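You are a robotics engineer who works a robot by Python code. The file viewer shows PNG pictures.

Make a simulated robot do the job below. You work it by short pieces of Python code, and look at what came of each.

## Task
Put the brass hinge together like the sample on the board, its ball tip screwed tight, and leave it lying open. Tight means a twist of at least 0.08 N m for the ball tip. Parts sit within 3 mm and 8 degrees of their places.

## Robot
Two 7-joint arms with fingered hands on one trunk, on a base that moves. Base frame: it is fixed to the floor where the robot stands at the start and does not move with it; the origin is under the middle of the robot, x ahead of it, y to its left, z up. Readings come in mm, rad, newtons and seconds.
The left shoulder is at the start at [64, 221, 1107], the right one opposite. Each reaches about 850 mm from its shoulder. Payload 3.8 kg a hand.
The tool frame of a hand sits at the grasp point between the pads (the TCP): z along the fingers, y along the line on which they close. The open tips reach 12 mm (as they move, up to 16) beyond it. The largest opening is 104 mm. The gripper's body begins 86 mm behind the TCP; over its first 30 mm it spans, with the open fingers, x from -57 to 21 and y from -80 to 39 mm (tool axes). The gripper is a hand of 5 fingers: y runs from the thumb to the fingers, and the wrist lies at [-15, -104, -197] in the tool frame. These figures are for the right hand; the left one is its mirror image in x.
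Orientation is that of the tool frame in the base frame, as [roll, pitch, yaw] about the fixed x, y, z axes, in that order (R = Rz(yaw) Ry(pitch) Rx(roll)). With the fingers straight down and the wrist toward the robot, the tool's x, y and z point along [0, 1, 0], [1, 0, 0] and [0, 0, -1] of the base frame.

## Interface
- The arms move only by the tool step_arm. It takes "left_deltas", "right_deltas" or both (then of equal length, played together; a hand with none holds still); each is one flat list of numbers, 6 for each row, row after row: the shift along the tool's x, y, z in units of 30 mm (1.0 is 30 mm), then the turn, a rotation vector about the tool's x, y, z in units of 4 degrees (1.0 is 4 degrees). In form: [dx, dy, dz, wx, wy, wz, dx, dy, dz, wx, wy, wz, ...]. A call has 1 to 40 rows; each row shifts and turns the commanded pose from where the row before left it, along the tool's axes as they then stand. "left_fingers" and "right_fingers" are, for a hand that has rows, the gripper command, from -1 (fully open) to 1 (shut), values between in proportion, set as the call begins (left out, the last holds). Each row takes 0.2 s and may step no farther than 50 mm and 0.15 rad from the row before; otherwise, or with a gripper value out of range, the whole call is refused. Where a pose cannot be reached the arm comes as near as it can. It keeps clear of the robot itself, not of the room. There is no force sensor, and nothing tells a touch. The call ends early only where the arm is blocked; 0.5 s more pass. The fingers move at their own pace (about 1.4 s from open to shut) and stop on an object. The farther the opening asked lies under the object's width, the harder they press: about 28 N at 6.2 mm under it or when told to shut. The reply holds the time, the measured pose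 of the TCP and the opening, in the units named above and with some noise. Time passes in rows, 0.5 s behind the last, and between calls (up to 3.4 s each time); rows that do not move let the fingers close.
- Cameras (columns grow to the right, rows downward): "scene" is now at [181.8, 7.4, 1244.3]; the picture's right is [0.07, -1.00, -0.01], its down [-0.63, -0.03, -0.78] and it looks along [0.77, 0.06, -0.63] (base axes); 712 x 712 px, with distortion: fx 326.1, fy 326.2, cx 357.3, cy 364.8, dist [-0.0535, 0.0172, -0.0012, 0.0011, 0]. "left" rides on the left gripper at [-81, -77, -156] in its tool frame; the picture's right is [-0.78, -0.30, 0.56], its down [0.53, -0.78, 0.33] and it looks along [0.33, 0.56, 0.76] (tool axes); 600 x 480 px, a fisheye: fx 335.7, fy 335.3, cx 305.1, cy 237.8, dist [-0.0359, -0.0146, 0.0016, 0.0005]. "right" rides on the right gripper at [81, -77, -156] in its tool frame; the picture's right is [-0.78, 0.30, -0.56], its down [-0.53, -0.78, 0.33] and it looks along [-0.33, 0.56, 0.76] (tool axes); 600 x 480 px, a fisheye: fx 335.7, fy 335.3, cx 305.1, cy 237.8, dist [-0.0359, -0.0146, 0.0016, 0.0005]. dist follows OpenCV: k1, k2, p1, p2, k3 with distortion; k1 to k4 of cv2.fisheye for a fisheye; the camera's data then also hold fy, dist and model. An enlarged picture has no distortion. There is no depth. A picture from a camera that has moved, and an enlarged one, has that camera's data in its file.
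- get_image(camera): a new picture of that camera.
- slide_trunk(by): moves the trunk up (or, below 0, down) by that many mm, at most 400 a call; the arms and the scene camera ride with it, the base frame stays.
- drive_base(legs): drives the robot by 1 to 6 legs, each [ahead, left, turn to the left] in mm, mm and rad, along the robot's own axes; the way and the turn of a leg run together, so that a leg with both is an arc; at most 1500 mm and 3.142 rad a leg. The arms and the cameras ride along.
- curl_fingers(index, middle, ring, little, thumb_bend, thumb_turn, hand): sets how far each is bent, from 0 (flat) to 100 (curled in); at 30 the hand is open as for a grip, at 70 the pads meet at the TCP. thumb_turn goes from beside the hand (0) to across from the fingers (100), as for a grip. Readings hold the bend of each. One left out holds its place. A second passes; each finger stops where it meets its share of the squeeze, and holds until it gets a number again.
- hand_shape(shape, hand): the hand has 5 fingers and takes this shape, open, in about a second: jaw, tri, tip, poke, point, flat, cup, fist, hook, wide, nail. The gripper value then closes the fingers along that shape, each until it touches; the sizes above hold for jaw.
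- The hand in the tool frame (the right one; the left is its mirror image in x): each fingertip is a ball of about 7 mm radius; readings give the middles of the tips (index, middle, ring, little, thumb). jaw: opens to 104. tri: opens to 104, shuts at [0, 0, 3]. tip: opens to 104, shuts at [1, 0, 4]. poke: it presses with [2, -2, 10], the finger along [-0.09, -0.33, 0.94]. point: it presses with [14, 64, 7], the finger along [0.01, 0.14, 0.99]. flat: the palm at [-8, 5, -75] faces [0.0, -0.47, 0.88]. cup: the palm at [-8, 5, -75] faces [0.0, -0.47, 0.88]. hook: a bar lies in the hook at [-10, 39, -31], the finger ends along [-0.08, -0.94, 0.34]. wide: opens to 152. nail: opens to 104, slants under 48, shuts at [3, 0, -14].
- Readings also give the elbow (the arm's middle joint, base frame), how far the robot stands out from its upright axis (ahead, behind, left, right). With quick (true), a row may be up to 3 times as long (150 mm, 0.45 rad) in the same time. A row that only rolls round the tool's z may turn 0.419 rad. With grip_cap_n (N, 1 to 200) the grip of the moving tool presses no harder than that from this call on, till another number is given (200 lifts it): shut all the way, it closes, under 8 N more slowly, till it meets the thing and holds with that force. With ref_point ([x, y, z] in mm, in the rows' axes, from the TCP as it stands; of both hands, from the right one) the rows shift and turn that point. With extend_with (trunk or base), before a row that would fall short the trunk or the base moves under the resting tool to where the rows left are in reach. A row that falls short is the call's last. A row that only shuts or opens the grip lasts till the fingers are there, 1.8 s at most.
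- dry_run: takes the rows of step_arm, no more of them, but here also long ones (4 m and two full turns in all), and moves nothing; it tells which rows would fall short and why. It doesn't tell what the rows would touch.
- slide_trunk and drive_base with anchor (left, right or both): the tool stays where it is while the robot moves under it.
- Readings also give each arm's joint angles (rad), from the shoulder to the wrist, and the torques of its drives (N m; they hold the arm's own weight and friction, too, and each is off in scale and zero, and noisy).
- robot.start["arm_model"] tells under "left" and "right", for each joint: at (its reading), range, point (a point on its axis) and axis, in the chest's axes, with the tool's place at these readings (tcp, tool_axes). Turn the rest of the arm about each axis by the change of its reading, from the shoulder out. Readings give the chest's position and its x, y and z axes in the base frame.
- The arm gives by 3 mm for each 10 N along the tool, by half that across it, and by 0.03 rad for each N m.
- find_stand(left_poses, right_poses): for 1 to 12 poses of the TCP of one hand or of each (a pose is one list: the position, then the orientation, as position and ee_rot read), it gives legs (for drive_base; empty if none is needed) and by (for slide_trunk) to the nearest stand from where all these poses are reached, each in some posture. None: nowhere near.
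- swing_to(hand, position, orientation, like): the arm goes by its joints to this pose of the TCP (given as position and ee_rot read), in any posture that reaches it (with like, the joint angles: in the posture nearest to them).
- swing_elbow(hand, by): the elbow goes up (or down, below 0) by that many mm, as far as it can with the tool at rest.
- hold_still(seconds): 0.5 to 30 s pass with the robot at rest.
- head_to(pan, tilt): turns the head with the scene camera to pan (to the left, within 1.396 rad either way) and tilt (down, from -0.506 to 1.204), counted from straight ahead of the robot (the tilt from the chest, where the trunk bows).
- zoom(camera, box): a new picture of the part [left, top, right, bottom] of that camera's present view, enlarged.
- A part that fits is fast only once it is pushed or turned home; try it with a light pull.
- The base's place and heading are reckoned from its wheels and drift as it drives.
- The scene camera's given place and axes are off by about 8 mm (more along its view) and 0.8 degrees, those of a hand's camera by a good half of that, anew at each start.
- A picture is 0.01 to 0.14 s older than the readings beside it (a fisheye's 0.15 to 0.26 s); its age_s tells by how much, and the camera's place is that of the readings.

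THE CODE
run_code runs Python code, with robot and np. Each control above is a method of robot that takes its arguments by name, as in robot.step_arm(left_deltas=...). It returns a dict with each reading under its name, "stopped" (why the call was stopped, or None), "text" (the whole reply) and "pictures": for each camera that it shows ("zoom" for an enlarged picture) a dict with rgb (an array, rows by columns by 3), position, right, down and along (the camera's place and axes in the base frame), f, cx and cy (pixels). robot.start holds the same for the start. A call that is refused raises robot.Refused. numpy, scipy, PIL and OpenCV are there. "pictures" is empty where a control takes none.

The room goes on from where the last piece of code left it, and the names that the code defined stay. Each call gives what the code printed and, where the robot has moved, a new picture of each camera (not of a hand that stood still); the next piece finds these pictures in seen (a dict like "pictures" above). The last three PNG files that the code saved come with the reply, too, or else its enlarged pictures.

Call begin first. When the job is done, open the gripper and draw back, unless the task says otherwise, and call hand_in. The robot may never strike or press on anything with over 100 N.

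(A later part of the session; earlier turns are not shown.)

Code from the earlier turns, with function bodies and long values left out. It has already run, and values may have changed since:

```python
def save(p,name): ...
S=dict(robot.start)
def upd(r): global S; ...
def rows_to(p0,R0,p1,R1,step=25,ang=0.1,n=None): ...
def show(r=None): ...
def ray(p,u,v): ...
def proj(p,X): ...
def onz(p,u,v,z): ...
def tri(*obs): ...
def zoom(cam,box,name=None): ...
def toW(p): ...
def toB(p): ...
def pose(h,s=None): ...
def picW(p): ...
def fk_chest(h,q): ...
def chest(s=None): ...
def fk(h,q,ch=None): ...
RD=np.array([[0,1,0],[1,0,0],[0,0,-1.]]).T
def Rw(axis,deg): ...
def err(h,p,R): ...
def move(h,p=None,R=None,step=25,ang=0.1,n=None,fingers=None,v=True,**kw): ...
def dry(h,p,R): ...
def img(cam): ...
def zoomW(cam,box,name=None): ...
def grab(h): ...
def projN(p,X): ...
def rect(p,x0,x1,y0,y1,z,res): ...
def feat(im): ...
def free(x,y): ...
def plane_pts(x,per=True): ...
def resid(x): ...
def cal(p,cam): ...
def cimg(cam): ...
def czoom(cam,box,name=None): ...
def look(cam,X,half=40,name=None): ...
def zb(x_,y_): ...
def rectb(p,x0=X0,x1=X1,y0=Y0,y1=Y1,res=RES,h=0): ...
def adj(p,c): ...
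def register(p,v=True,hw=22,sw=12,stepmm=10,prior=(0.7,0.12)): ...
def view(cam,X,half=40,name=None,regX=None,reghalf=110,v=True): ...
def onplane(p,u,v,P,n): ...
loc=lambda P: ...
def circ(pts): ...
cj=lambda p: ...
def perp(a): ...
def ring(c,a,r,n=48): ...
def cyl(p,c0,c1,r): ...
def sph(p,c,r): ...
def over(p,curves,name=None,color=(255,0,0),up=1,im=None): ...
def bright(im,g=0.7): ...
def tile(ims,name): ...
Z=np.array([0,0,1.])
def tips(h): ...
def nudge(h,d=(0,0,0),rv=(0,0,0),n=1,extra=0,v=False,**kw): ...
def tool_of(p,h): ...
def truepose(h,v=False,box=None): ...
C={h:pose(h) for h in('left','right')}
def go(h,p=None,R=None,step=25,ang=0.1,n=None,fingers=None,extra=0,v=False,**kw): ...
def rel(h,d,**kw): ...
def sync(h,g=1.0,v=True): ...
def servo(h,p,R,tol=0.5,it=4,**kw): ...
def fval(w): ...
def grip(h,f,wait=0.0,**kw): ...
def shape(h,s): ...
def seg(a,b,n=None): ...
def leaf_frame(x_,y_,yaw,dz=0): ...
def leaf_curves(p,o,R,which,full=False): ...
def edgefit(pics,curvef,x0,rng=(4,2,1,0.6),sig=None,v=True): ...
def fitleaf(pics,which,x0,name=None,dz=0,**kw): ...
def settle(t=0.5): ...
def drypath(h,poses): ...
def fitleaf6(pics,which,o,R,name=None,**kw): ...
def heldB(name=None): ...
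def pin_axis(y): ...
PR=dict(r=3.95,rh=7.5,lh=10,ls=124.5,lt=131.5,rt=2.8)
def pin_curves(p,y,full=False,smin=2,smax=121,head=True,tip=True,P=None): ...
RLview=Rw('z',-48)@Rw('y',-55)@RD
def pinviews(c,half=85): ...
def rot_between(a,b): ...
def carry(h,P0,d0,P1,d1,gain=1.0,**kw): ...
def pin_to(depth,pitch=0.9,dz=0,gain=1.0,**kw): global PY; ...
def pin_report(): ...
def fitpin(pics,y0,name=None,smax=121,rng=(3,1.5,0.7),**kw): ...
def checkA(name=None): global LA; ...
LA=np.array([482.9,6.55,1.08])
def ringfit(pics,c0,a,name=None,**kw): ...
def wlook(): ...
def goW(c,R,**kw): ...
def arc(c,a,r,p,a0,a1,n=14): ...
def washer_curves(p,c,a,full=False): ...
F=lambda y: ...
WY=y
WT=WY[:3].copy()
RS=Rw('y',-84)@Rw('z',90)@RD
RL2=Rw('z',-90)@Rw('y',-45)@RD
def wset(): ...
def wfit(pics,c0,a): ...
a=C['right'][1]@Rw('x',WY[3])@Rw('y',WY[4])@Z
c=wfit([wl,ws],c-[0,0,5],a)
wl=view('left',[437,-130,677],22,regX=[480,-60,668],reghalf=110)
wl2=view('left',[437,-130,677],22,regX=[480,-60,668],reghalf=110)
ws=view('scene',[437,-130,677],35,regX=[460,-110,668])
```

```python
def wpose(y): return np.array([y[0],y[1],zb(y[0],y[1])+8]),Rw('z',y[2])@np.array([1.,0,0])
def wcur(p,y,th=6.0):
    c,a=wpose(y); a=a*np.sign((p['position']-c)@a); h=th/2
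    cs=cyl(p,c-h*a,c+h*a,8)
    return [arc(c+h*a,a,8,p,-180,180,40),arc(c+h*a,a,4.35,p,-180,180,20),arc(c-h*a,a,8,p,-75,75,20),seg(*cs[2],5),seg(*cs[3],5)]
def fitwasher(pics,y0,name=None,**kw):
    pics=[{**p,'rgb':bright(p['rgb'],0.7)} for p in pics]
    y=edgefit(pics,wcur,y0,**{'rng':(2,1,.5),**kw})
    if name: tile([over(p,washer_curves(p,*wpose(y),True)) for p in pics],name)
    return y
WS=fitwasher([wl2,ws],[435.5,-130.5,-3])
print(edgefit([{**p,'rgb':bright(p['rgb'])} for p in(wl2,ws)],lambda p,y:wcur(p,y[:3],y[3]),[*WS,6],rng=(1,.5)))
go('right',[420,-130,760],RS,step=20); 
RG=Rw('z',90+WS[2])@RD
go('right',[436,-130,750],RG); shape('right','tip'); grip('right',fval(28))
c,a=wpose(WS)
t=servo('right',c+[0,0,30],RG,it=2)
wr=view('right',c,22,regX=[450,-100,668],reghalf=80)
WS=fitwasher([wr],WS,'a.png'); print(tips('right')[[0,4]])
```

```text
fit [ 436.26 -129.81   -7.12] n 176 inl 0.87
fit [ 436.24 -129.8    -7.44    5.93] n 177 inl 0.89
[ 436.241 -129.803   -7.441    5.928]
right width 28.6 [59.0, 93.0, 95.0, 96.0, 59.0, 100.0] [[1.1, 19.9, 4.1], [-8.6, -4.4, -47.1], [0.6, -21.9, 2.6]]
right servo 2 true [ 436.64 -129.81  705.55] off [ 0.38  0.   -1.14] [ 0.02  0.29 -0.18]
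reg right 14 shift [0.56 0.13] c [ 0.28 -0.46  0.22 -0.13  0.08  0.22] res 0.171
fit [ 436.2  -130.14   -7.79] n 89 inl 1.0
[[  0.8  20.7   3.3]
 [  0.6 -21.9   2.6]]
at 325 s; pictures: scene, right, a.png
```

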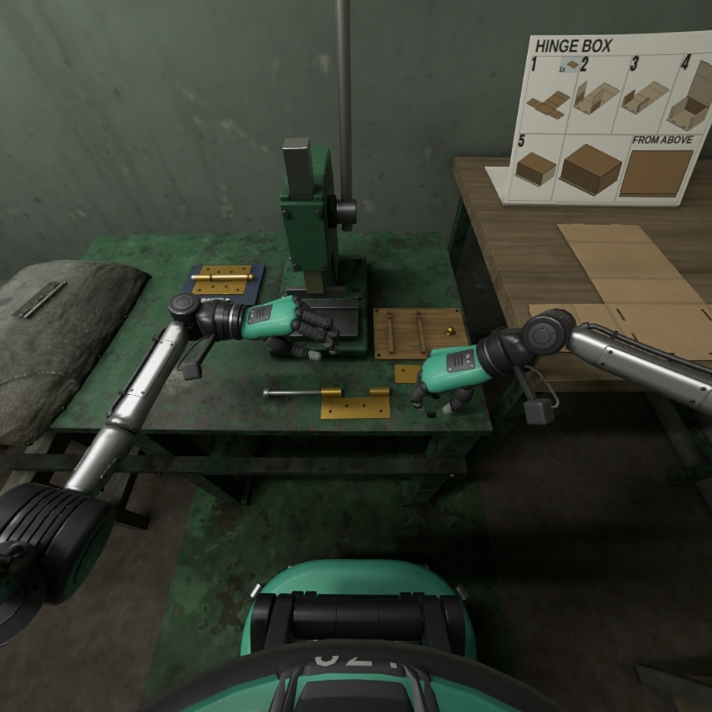

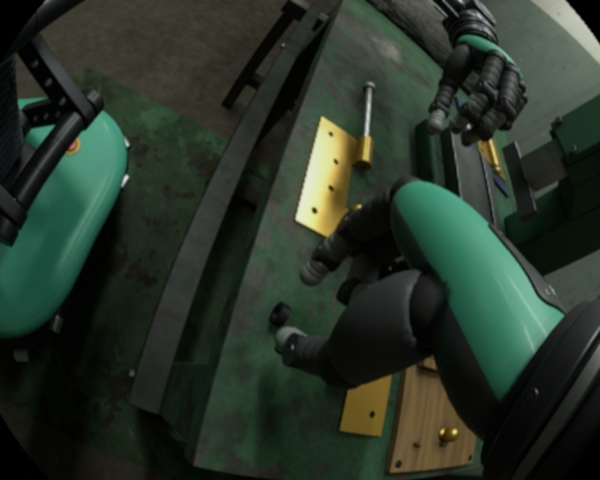

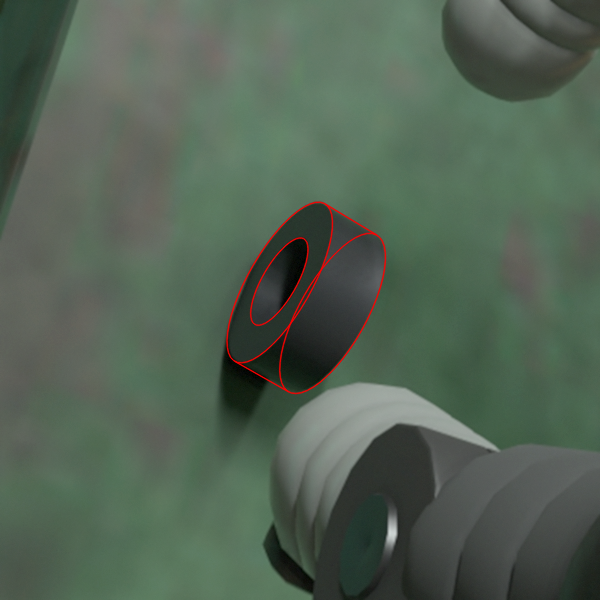

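```python
WS=np.array([436.2,-129.95,-7.5]); c,a=wpose(WS); RG=Rw('z',90+WS[2])@RD
WT=np.array([0.5,-0.5,4.6])
go('right',c-RG@WT+[0,0,6],RG,step=8)
t=servo('right',c-RG@WT+[0,0,0.2],RG,it=4,tol=0.5,step=2)
print('washer in tool',t[1].T@(c-t[0]))
wr=view('right',c,22,regX=[450,-100,668],reghalf=110); ws=view('scene',c,35,regX=[460,-110,668]); wl=view('left',c,22,regX=[480,-60,668],reghalf=110)
tile([bright(p['rgb']) for p in(wr,wl,ws)],'a.png')
```

```text
right servo 4 true [ 436.94 -129.16  681.34] off [ 0.18  0.36 -0.15] [-0.02  0.19 -0.09]
washer in tool [ 0.618 -0.881  4.656]
reg right 90 shift [1.39 3.72] c [ 0.4  -1.86 -0.95 -0.07  0.05  0.08] res 0.15
reg scene 32 shift [0.15 0.01] c [ 0.34  0.24 -0.78  0.03 -0.04 -0.04] res 0.079
reg left 103 shift [-0.71  1.52] c [ 0.07 -0.85 -3.09 -0.07 -0.01  0.13] res 0.083
at 331 s; pictures: scene, right, a.png
```

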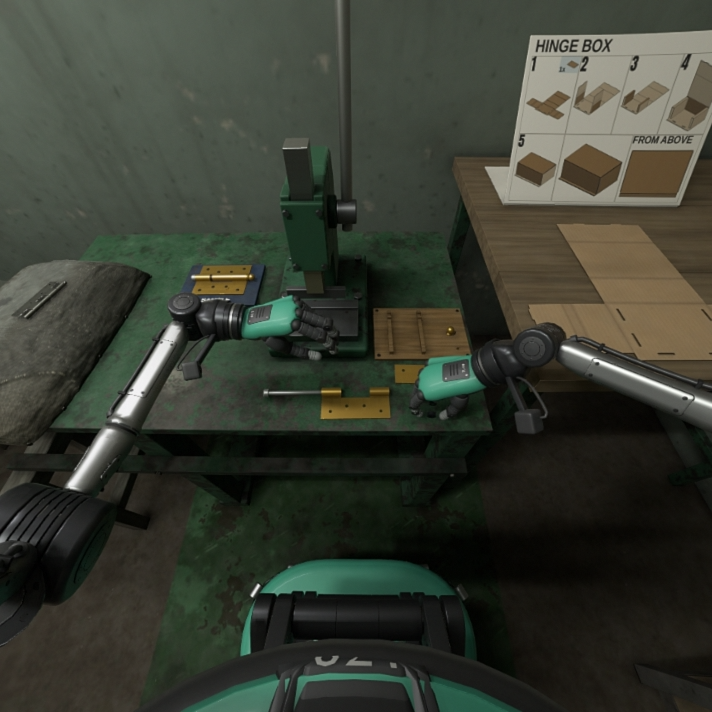

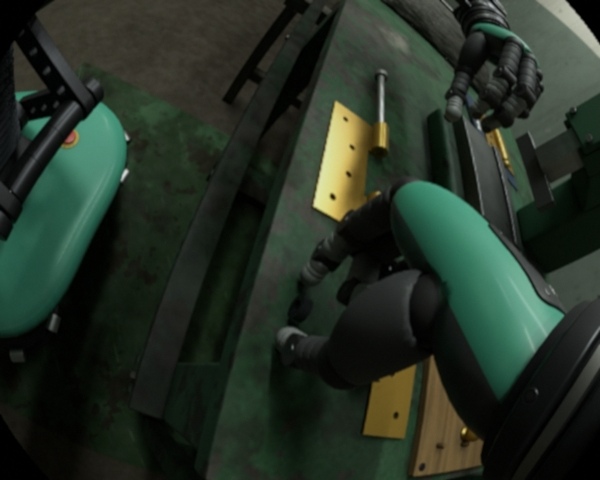

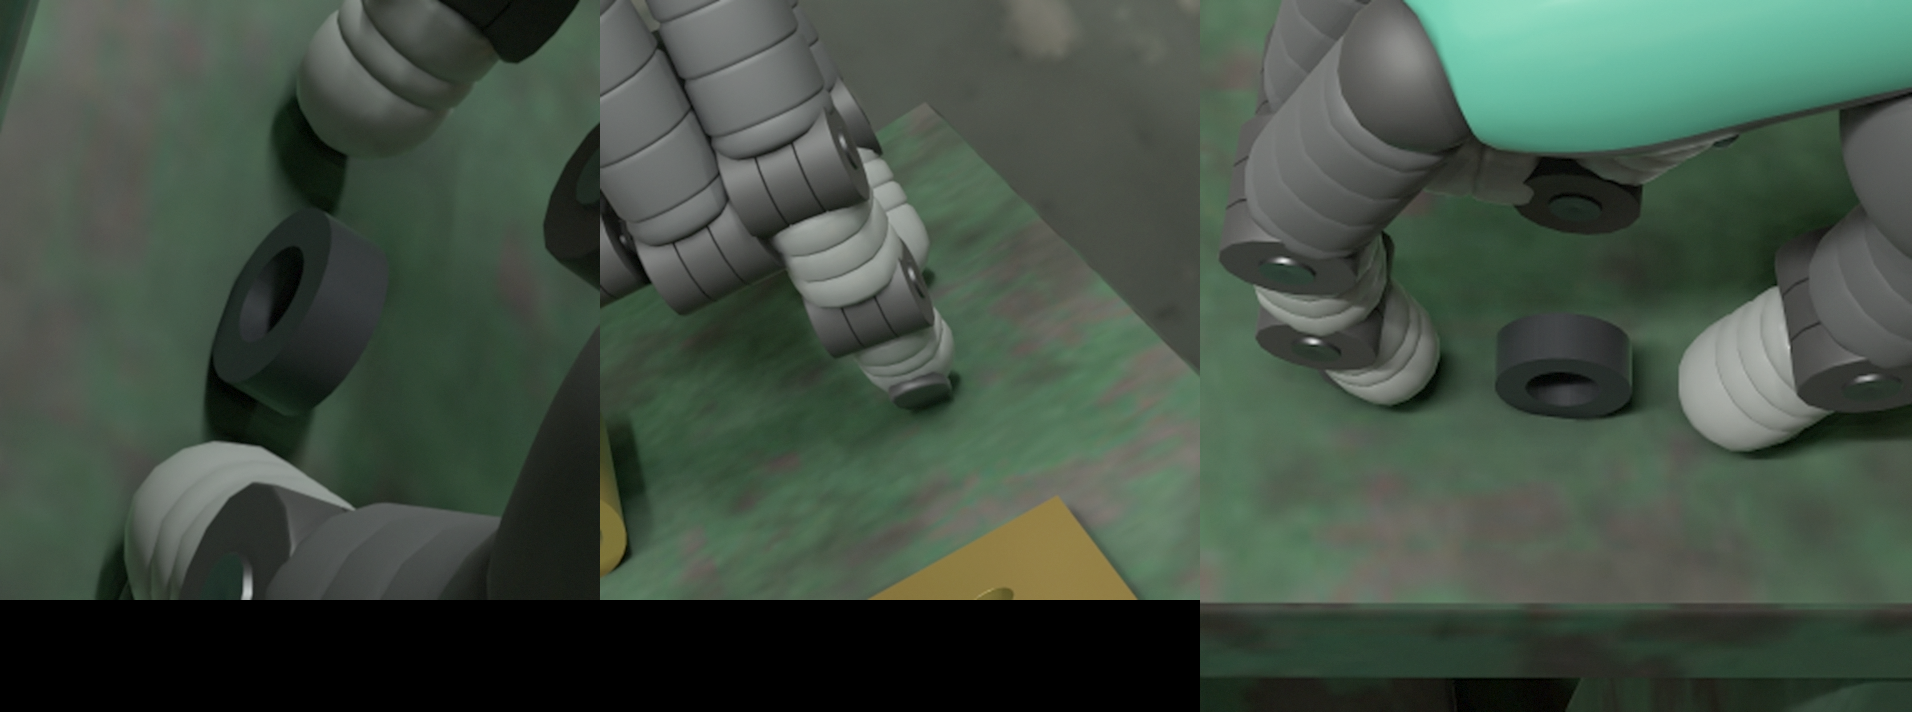

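```python
go('left',[470,345,760],RLview)
grip('right',1,grip_cap_n=5,wait=0.5)
rel('right',[0,0,20],step=7); settle()
def heldW(y0,name=None):
    wr=look('right',C['right'][0]+C['right'][1]@WT,16); t,Rt=tool_of(wr,'right'); wr['rgb']=bright(wr['rgb'],0.6)
    F=lambda y:(t+Rt@y[:3],Rt@Rw('z',y[3])@Rw('y',y[4])@np.array([1.,0,0]))
    y=edgefit([wr],lambda p,y:washer_curves(p,*F(y)),y0,rng=(1.5,1,.5),sig=[1,1,.5,10,10])
    if name: over(wr,washer_curves(wr,*F(y),True),name)
    return y
WY=heldW([*WT,0,0],'a.png'); print(S['right_width'],tips('right')[[0,4]])
```

```text
right width 12.3 [65.0, 99.0, 100.0, 100.0, 66.0, 100.0] [[0.6, 13.3, 4.3], [-7.9, -2.5, -55.7], [0.6, -12.7, 2.9]]
fit [ 0.42  0.41  4.91 -0.4  -0.54] n 66 inl 0.94
12.3 [[  0.6  13.3   4.3]
 [  0.6 -12.7   2.9]]
at 337 s; pictures: scene, right, left, a.png
```

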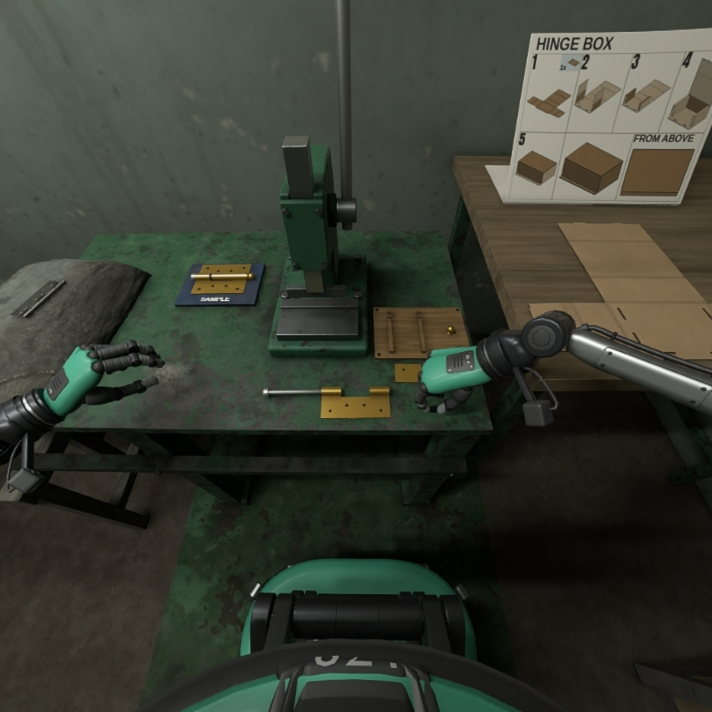

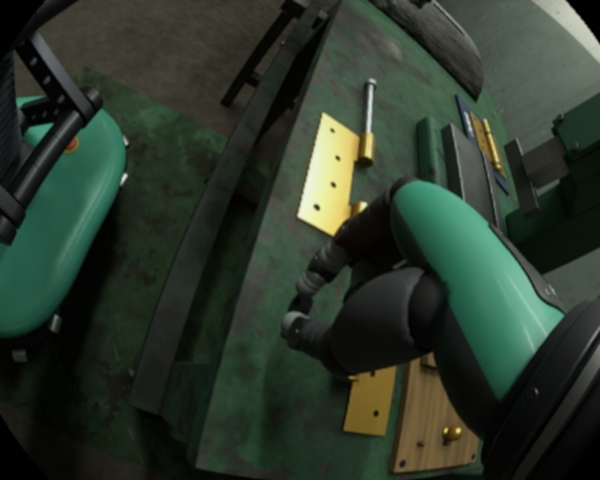

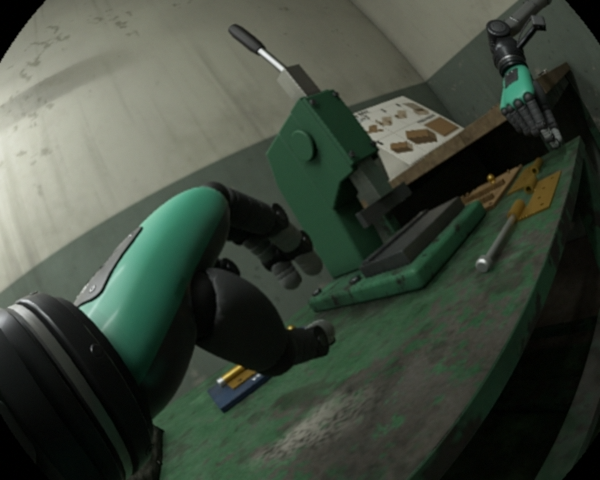

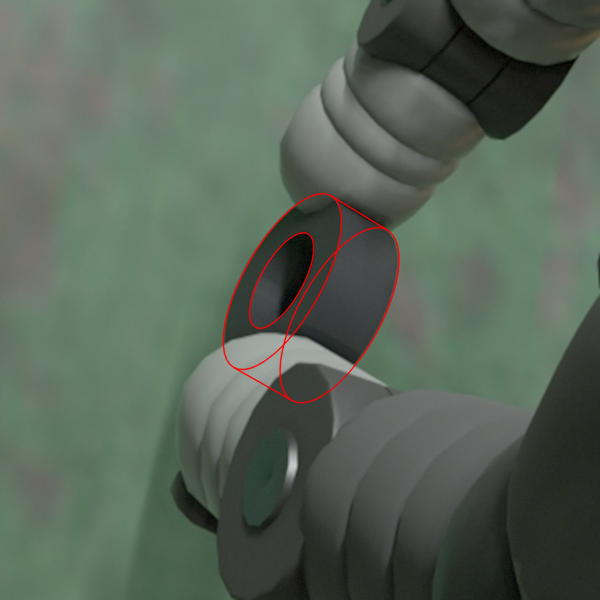

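```python
WT=WY[:3].copy()
LA=fitleaf([view('scene',[480,10,670],90)],'A',LA)
oA,RA_=leaf_frame(*LA); RP=RA_@Rw('y',5)@RD
goW([470,-100,710],Rw('z',45)@RD); goW(oA+RA_@[0,12,32],RP); settle(); sync('right')
goW(oA+RA_@[0,15,4],RP,step=6); settle(); sync('right')
def wA(name=None,fitw=True):
    global LA,WY
    big=view('right',[470,35,672],55,regX=[490,70,668],reghalf=110,v=False); t=tool_of(big,'right')
    LA=fitleaf([big],'A',LA,rng=(2,1,.5)); oA,RA_=leaf_frame(*LA)
    if fitw: WY=heldW(WY)
    c=t[0]+t[1]@WY[:3]; a=t[1]@Rw('z',WY[3])@Rw('y',WY[4])@np.array([1.,0,0]); q=RA_.T@(c-oA)
    print('washer in A: side %.2f gap %.2f up %.2f'%(q[0],23.85-q[1],q[2]),'axis',np.round(np.degrees((RA_.T@a)[[0,2]]),1),'w',S['right_width'])
    z=adj(look('right',c+[0,5,0],22),big['c'])
    if name: tile([bright(over(p,washer_curves(p,c,a,True)+leaf_curves(p,oA,RA_,'A',True))) for p in(big,z)]+[bright(z['rgb'])],name)
    return q
q=wA('a.png')
```

```text
reg scene 100 shift [0.1  0.11] c [ 0.61  0.04 -0.12  0.01 -0.07 -0.03] res 0.047
fit [482.75   6.57   1.14] n 183 inl 0.99
right true [479.61  17.1  713.68] off [-2.93 -1.04  0.3 ] [-0.28 -0.3  -0.01]
right true [483.41  22.08 685.13] off [ 0.92  0.94 -0.25] [ 0.15 -0.21  0.01]
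fit [482.7    6.43   1.03] n 167 inl 0.9
fit [ 0.4   0.53  5.51 -0.09  0.08] n 64 inl 0.91
washer in A: side 1.11 gap 7.76 up 3.11 axis [-0.2  0.2] w 12.3
at 343 s; pictures: scene, right, a.png
```

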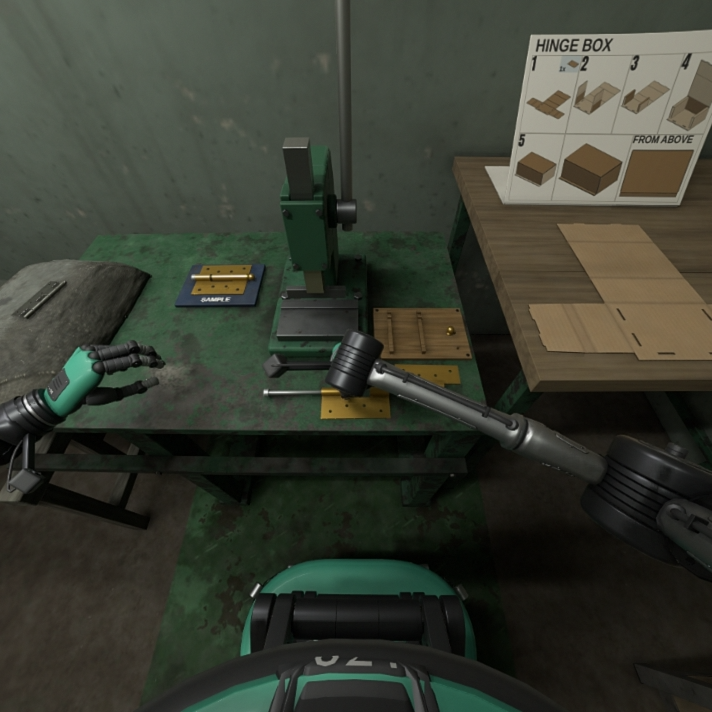

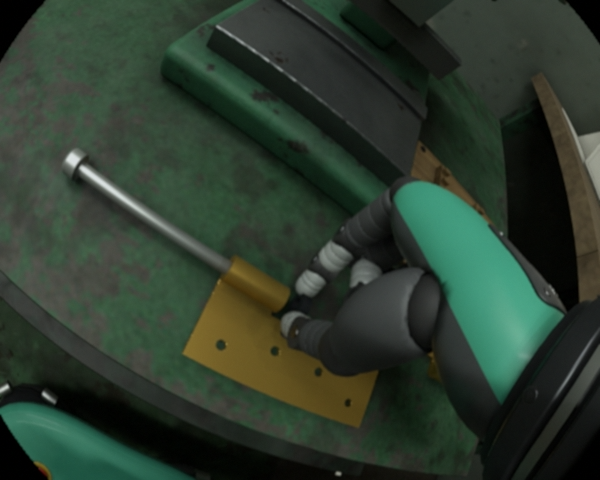

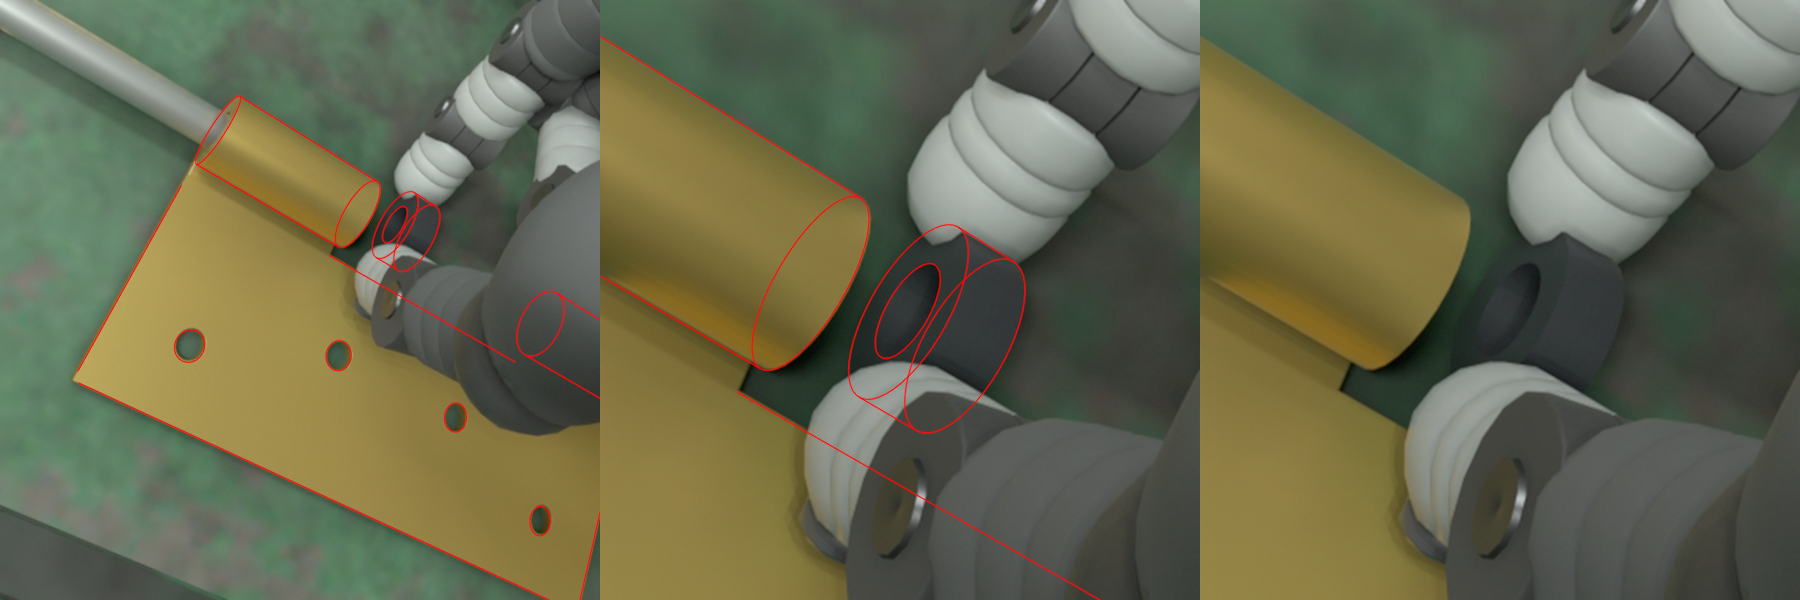

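```python
oA,RA_=leaf_frame(*LA)
rel('right',RA_@[-q[0],23.85-q[1]-3.0,0.6-q[2]],step=2); settle()
q=wA()
rel('right',RA_@[-q[0]*0.8,23.85-q[1]+0.6,(0.4-q[2])*0.8],step=1.2); settle()
q=wA('a.png',fitw=False)
```

```text
fit [482.63   6.33   1.02] n 171 inl 0.83
fit [-0.15 -0.13  5.61  5.66 -4.31] n 59 inl 0.8
washer in A: side -0.07 gap 3.85 up 0.66 axis [ 5.1 -4.6] w 12.3
fit [482.71   6.59   1.08] n 169 inl 0.91
washer in A: side -0.62 gap -0.05 up 0.38 axis [ 5.2 -4.6] w 12.4
at 347 s; pictures: scene, right, a.png
```

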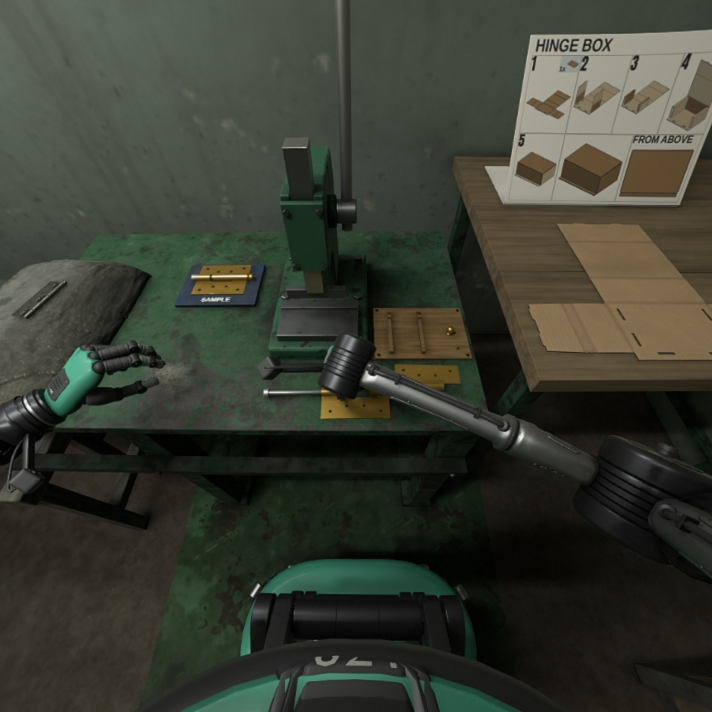

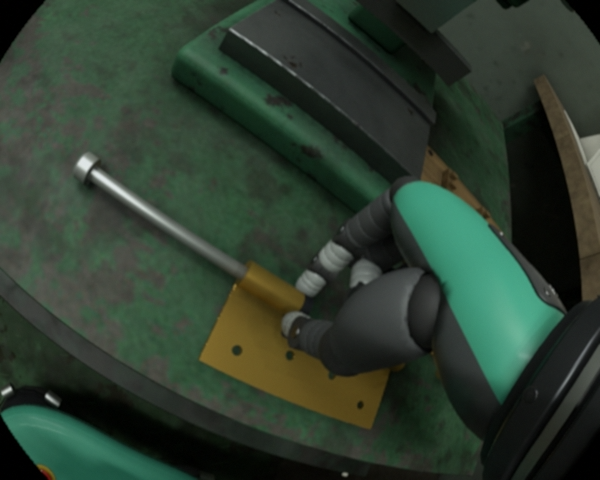

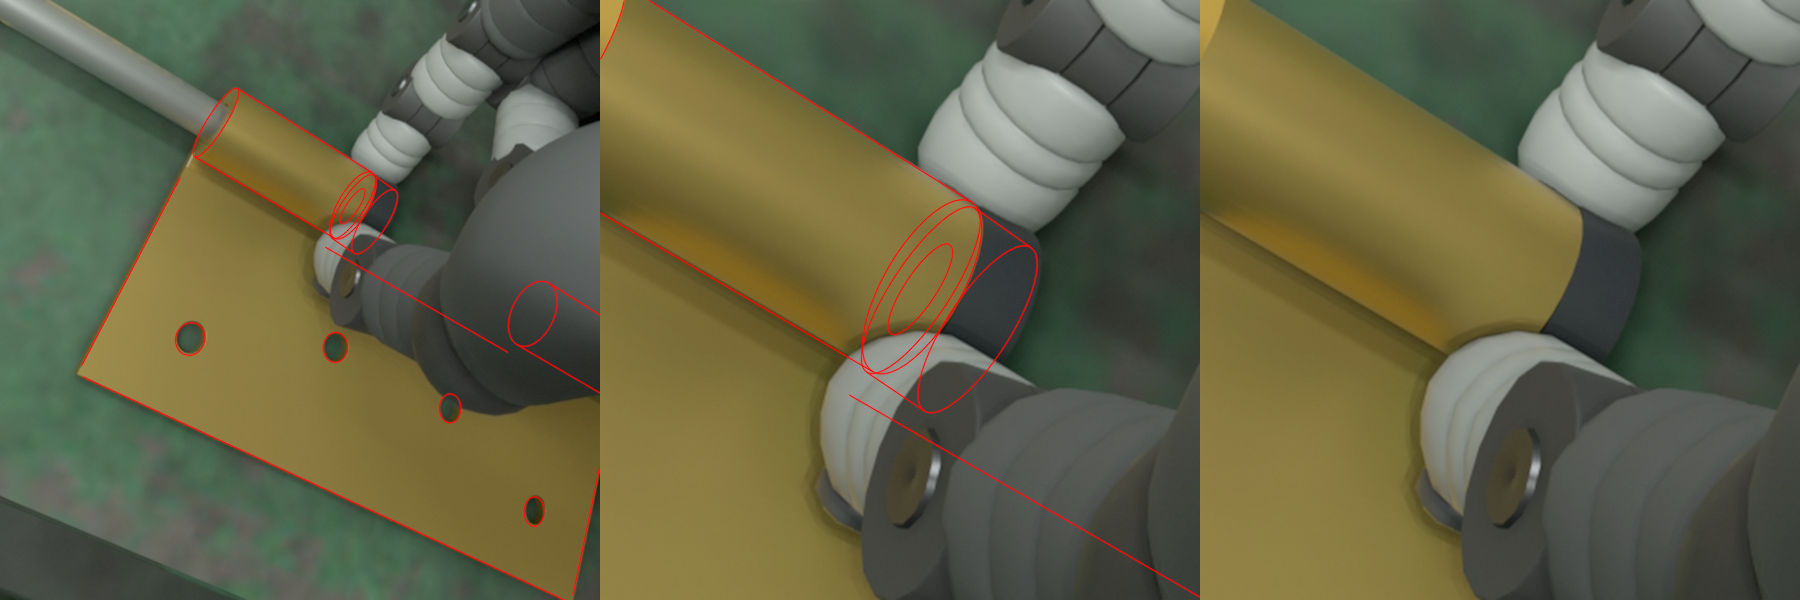

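```python
grip('right',fval(26),wait=0.5)
z1=look('right',oA+RA_@[0,24,0],22)
rel('right',[0,0,35],step=7); go('right',[480,-110,760],RD); settle()
ws=view('scene',oA+RA_@[0,24,0],25,regX=[480,10,668]); wr=view('right',oA+RA_@[0,24,0],22,regX=[490,0,668])
LA=fitleaf([view('scene',[480,10,670],90),view('right',[480,10,670],80)],'A',LA); oA,RA_=leaf_frame(*LA)
c=oA+RA_@[0,23.85,0]; WS=fitwasher([wr,ws],[c[0],c[1],LA[2]-90],rng=(1,.5))
print('washer in A',RA_.T@(wpose(WS)[0]-oA))
tile([bright(z1['rgb']),bright(over(wr,washer_curves(wr,c,RA_[:,1],True))),bright(ws['rgb'])],'a.png')
```

```text
right width 26.0 [58.0, 93.0, 95.0, 97.0, 60.0, 100.0] [[0.0, 21.2, 4.1], [-8.2, -3.7, -48.2], [-0.5, -21.3, 2.9]]
reg scene 98 shift [0.07 0.07] c [ 0.56  0.06 -0.51  0.01 -0.05 -0.02] res 0.049
reg right 173 shift [0.98 0.96] c [-0.46 -0.98 -1.05  0.05  0.16  0.  ] res 0.061
reg scene 98 shift [0.09 0.11] c [ 0.54  0.11 -0.39  0.02 -0.06 -0.02] res 0.048
reg right 177 shift [1.01 0.99] c [-0.52 -1.02 -1.04  0.05  0.17  0.  ] res 0.065
fit [482.77   6.72   1.16] n 366 inl 0.92
fit [482.6   30.28 -88.89] n 142 inl 0.84
washer in A [ 0.305 23.552 -0.047]
at 352 s; pictures: scene, right, a.png
```

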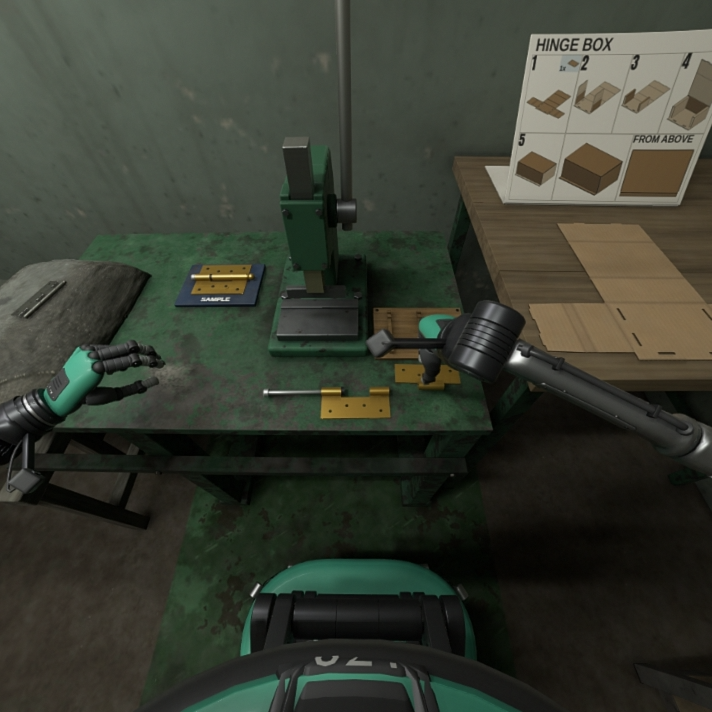

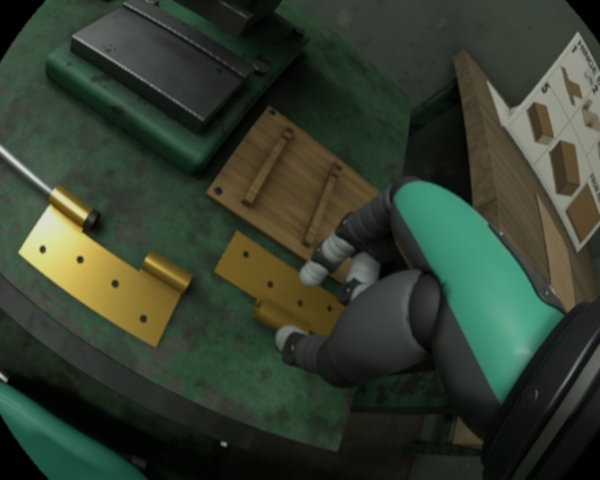

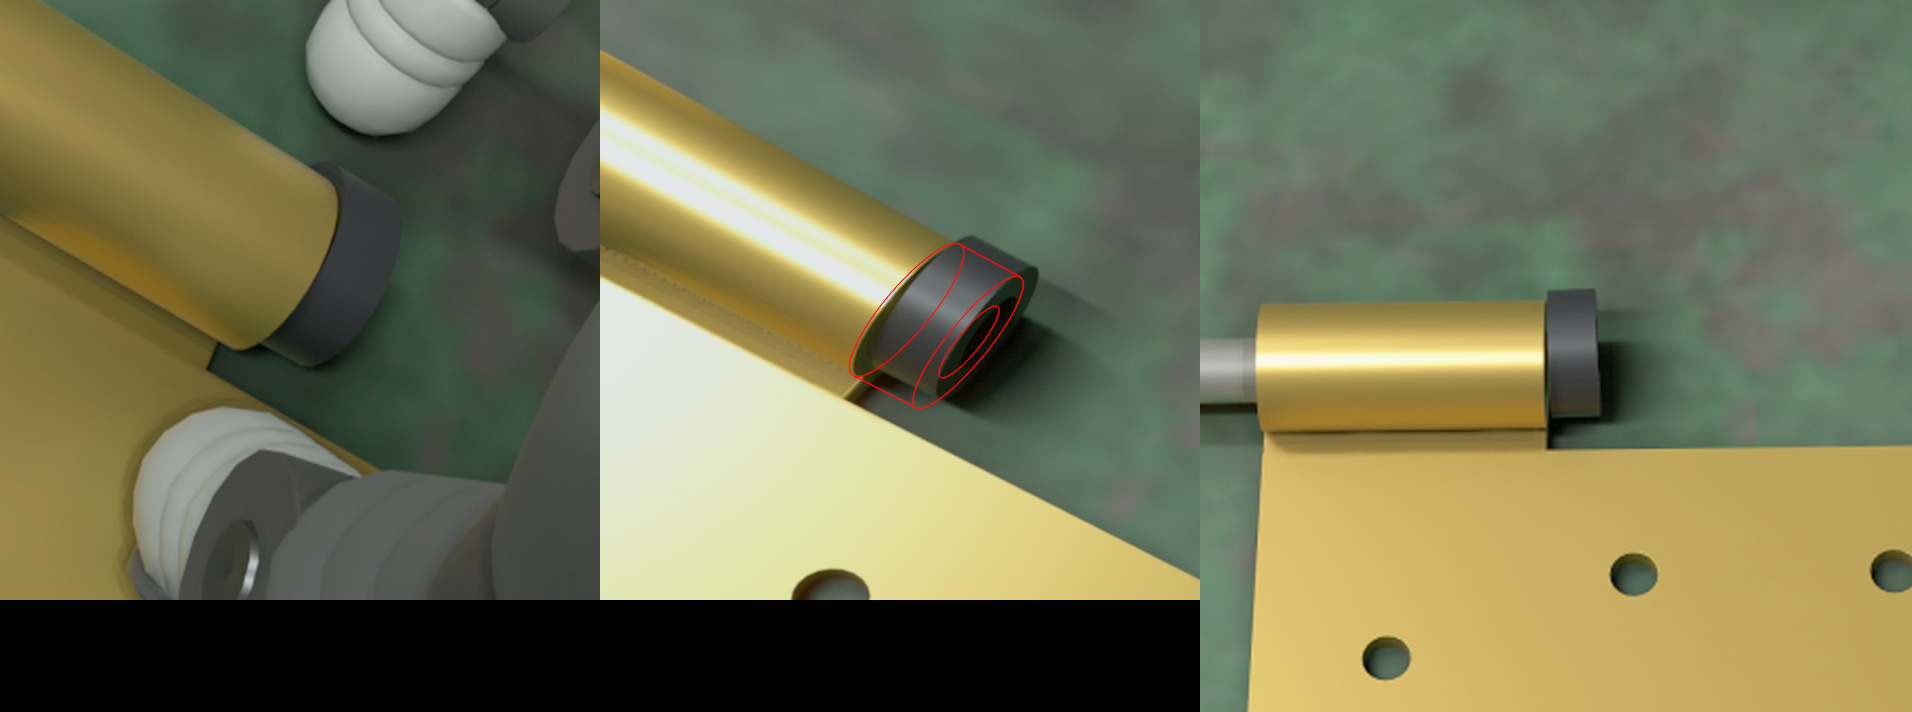

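```python
def washerA(pics,name=None,y0=(1.9,23.5)):
    "washer standing next to the knuckle: side offset and axial place in the leaf frame"
    oA,RA_=leaf_frame(*LA); aa=RA_[:,1]
    def cf(p,y):
        c=oA+RA_@[y[0],y[1],0]
        cs=cyl(p,c-2.5*aa,c+2.5*aa,8); far=max(cs[2:],key=lambda s:s[0,0]); near=min(cs[2:],key=lambda s:s[0,0])
        o=[arc(c-3*aa,aa,8,p,-75,75,30),seg(*near,5)]
        return o+([seg(*far,5)] if FAR else [])
    pics=[{**p,'rgb':bright(p['rgb'],0.7)} for p in pics]
    y=edgefit(pics,cf,y0,rng=(1.5,.8,.4),v=False); print('washer side %.2f gap %.2f'%(y[0],23.85-y[1]))
    if name: tile([over(p,washer_curves(p,oA+RA_@[y[0],y[1],0],aa,True)) for p in pics],name)
    return y
FAR=True; WA=washerA([wr,ws])
IT=np.array([0.3,21.0,4.0])
def goI(n_,a_,u_,**kw): return go('right',oA+RA_@[n_,a_,u_]-RP@IT,RP,**kw)
goI(21,23.3,30); settle(); sync('right'); goI(21,23.3,1.6,step=6); settle(); t,_=sync('right')
print('index in A',RA_.T@(t[0]+t[1]@tips('right')[0]-oA))
def lookW(name='a.png'):
    global WA,LA
    big=view('right',[470,35,672],55,regX=[490,70,668],reghalf=110,v=False); t=tool_of(big,'right')
    LA=fitleaf([big],'A',LA,rng=(2,1,.5),v=False); oA,RA_=leaf_frame(*LA)
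    z=adj(look('right',oA+RA_@[5,24,0],20),big['c']); WA=washerA([z],name,WA)
    print('index in A',RA_.T@(t[0]+t[1]@IT-oA),'A',LA)
lookW()
```

```text
washer side 1.63 gap 0.83
right true [482.8   29.42 712.43] off [ 0.06 -0.32  0.17] [-0.19  0.23 -0.08]
right true [482.79  29.64 684.28] off [ 0.05 -0.09  0.42] [ 0.31 -0.13 -0.03]
index in A [21.254 22.927  1.954]
washer side 1.69 gap 0.35
index in A [21.188 23.408  1.995] A [482.691   6.639   1.084]
at 356 s; pictures: scene, right, a.png
```

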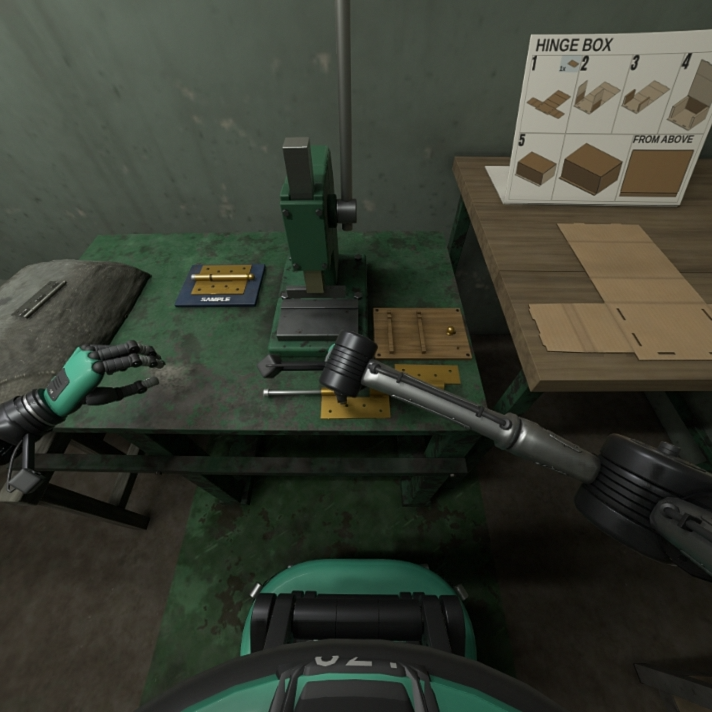

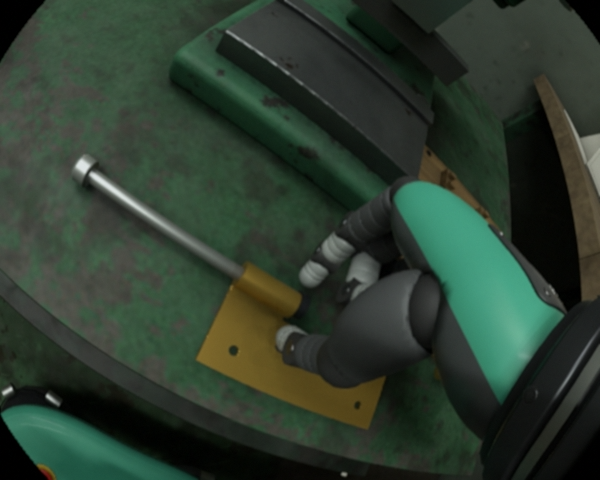

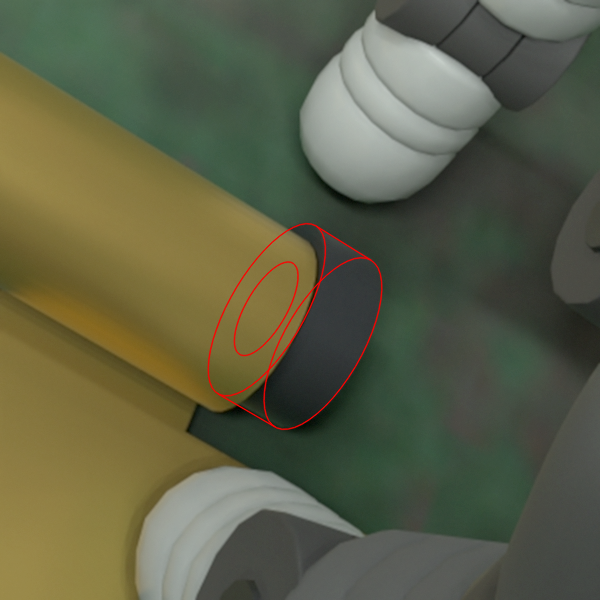

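```python
FAR=False
rel('right',RA_@[-3.8,0,-0.3],step=1.3); settle(); lookW()
for i in range(7):
    if WA[0]<0.6: break
    rel('right',RA_@[-0.6,0,0]); settle(); lookW()
```

```text
washer side 1.68 gap 0.36
index in A [17.872 23.579  1.23 ] A [482.709   6.628   1.092]
washer side 1.63 gap 0.41
index in A [17.023 23.6    0.943] A [482.731   6.674   1.104]
washer side 1.38 gap 0.42
index in A [16.317 23.727  0.82 ] A [482.643   6.615   1.082]
washer side -2.61 gap 0.54
index in A [15.283 23.655  1.081] A [482.711   6.654   1.087]
at 360 s; pictures: scene, right, a.png
```

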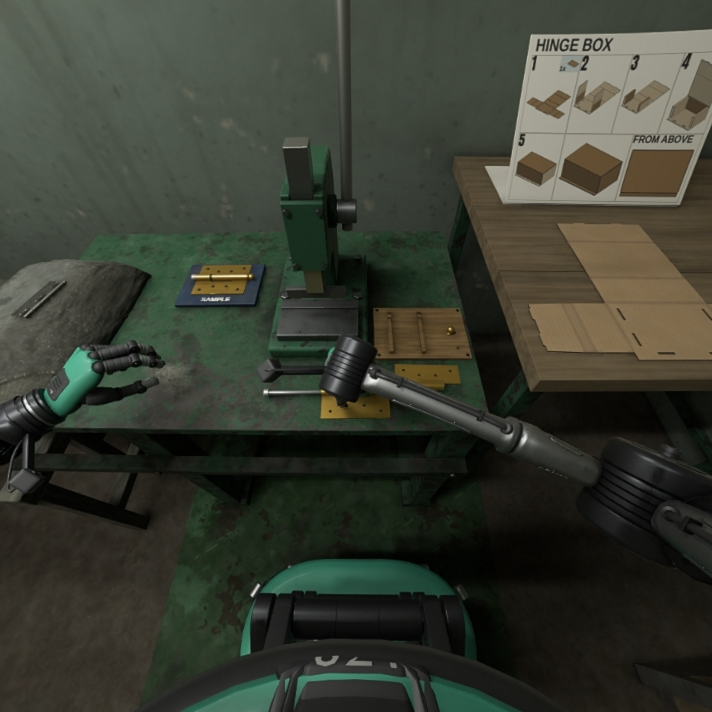

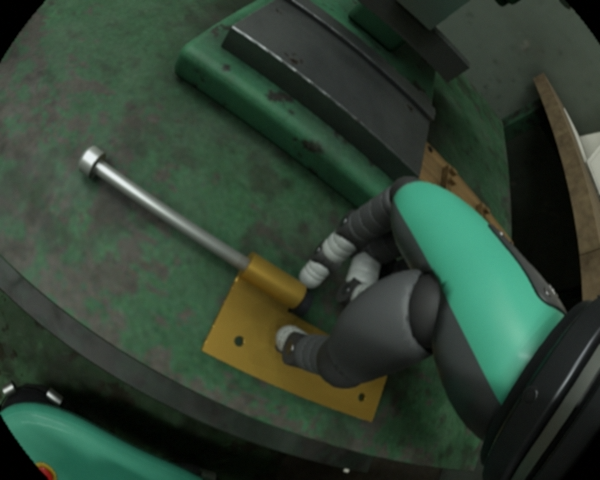

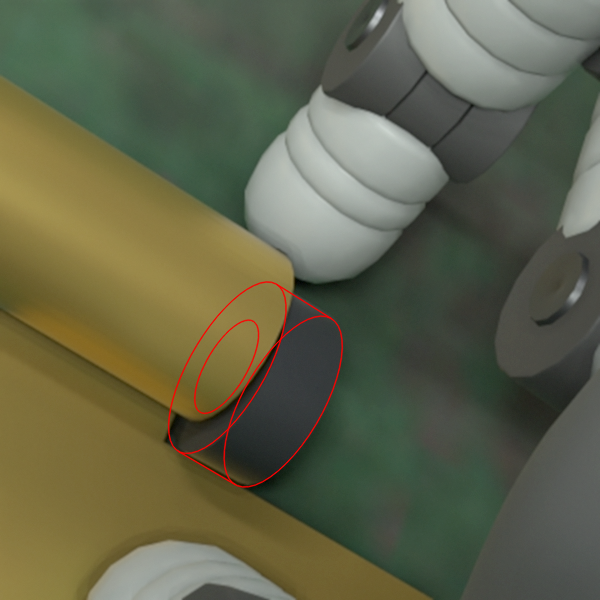

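```python
rel('right',RA_@[5.9,0,0.3],step=2)
shape('left','tip'); grip('left',fval(28))
RH=RA_@Rw('x',-40)@RD
print(RH[:,0],RH[:,2])
V=[view('scene',[480,140,677],50,regX=[490,230,668]),view('right',[480,140,677],50,regX=[490,120,668])]
def pinflat(y): return [y[0],y[1],zb(y[0],y[1])+7.5,y[2],-0.15]
def fitpinflat(pics,y0,name=None,smax=60):
    y=edgefit(pics,lambda p,y:pin_curves(p,pinflat(y),smax=smax,tip=False),y0,rng=(2,1,.5),v=False)
    oA,RA_=leaf_frame(*LA); q=RA_.T@(np.array(pinflat(y)[:3])-oA)
    print('pin head',np.round(y,2),'side %.2f'%q[0],'tip beyond inner face %.2f'%(26.85-(q[1]-PR['lt'])),'head gap %.2f'%(q[1]-62.1))
    if name: tile([over(p,pin_curves(p,pinflat(y),True)) for p in pics],name)
    return y
PF=fitpinflat(V,[478.5,166.9,2],'a.png')
HC=np.array(pinflat(PF)[:3])-pin_axis(pinflat(PF))[1]*5.0; print(HC)
print(drypath('left',[(HC+[0,60,60],RH),(HC+[0,0,5],RH),(HC+[0,-100,5],RH)]))
```

```text
left width 29.3 [59.0, 93.0, 95.0, 96.0, 59.0, 100.0] [[0.6, 21.1, 4.3], [9.2, -3.7, -47.8], [-0.4, -22.7, 2.5]]
[-0.016  0.766 -0.643] [ 0.013 -0.643 -0.766]
reg scene 260 shift [0.15 0.1 ] c [ 0.39  1.06  1.14  0.09 -0.07  0.03] res 0.037
reg right 574 shift [ 0.25 -1.52] c [ 0.48  0.76 -0.43 -0.08  0.23  0.09] res 0.12
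pin head [478.95 167.3    1.5 ] side -0.71 tip beyond inner face -2.54 head gap 98.59
[478.816 172.302 675.613]
every row is in reach
at 364 s; pictures: scene, right, a.png
```

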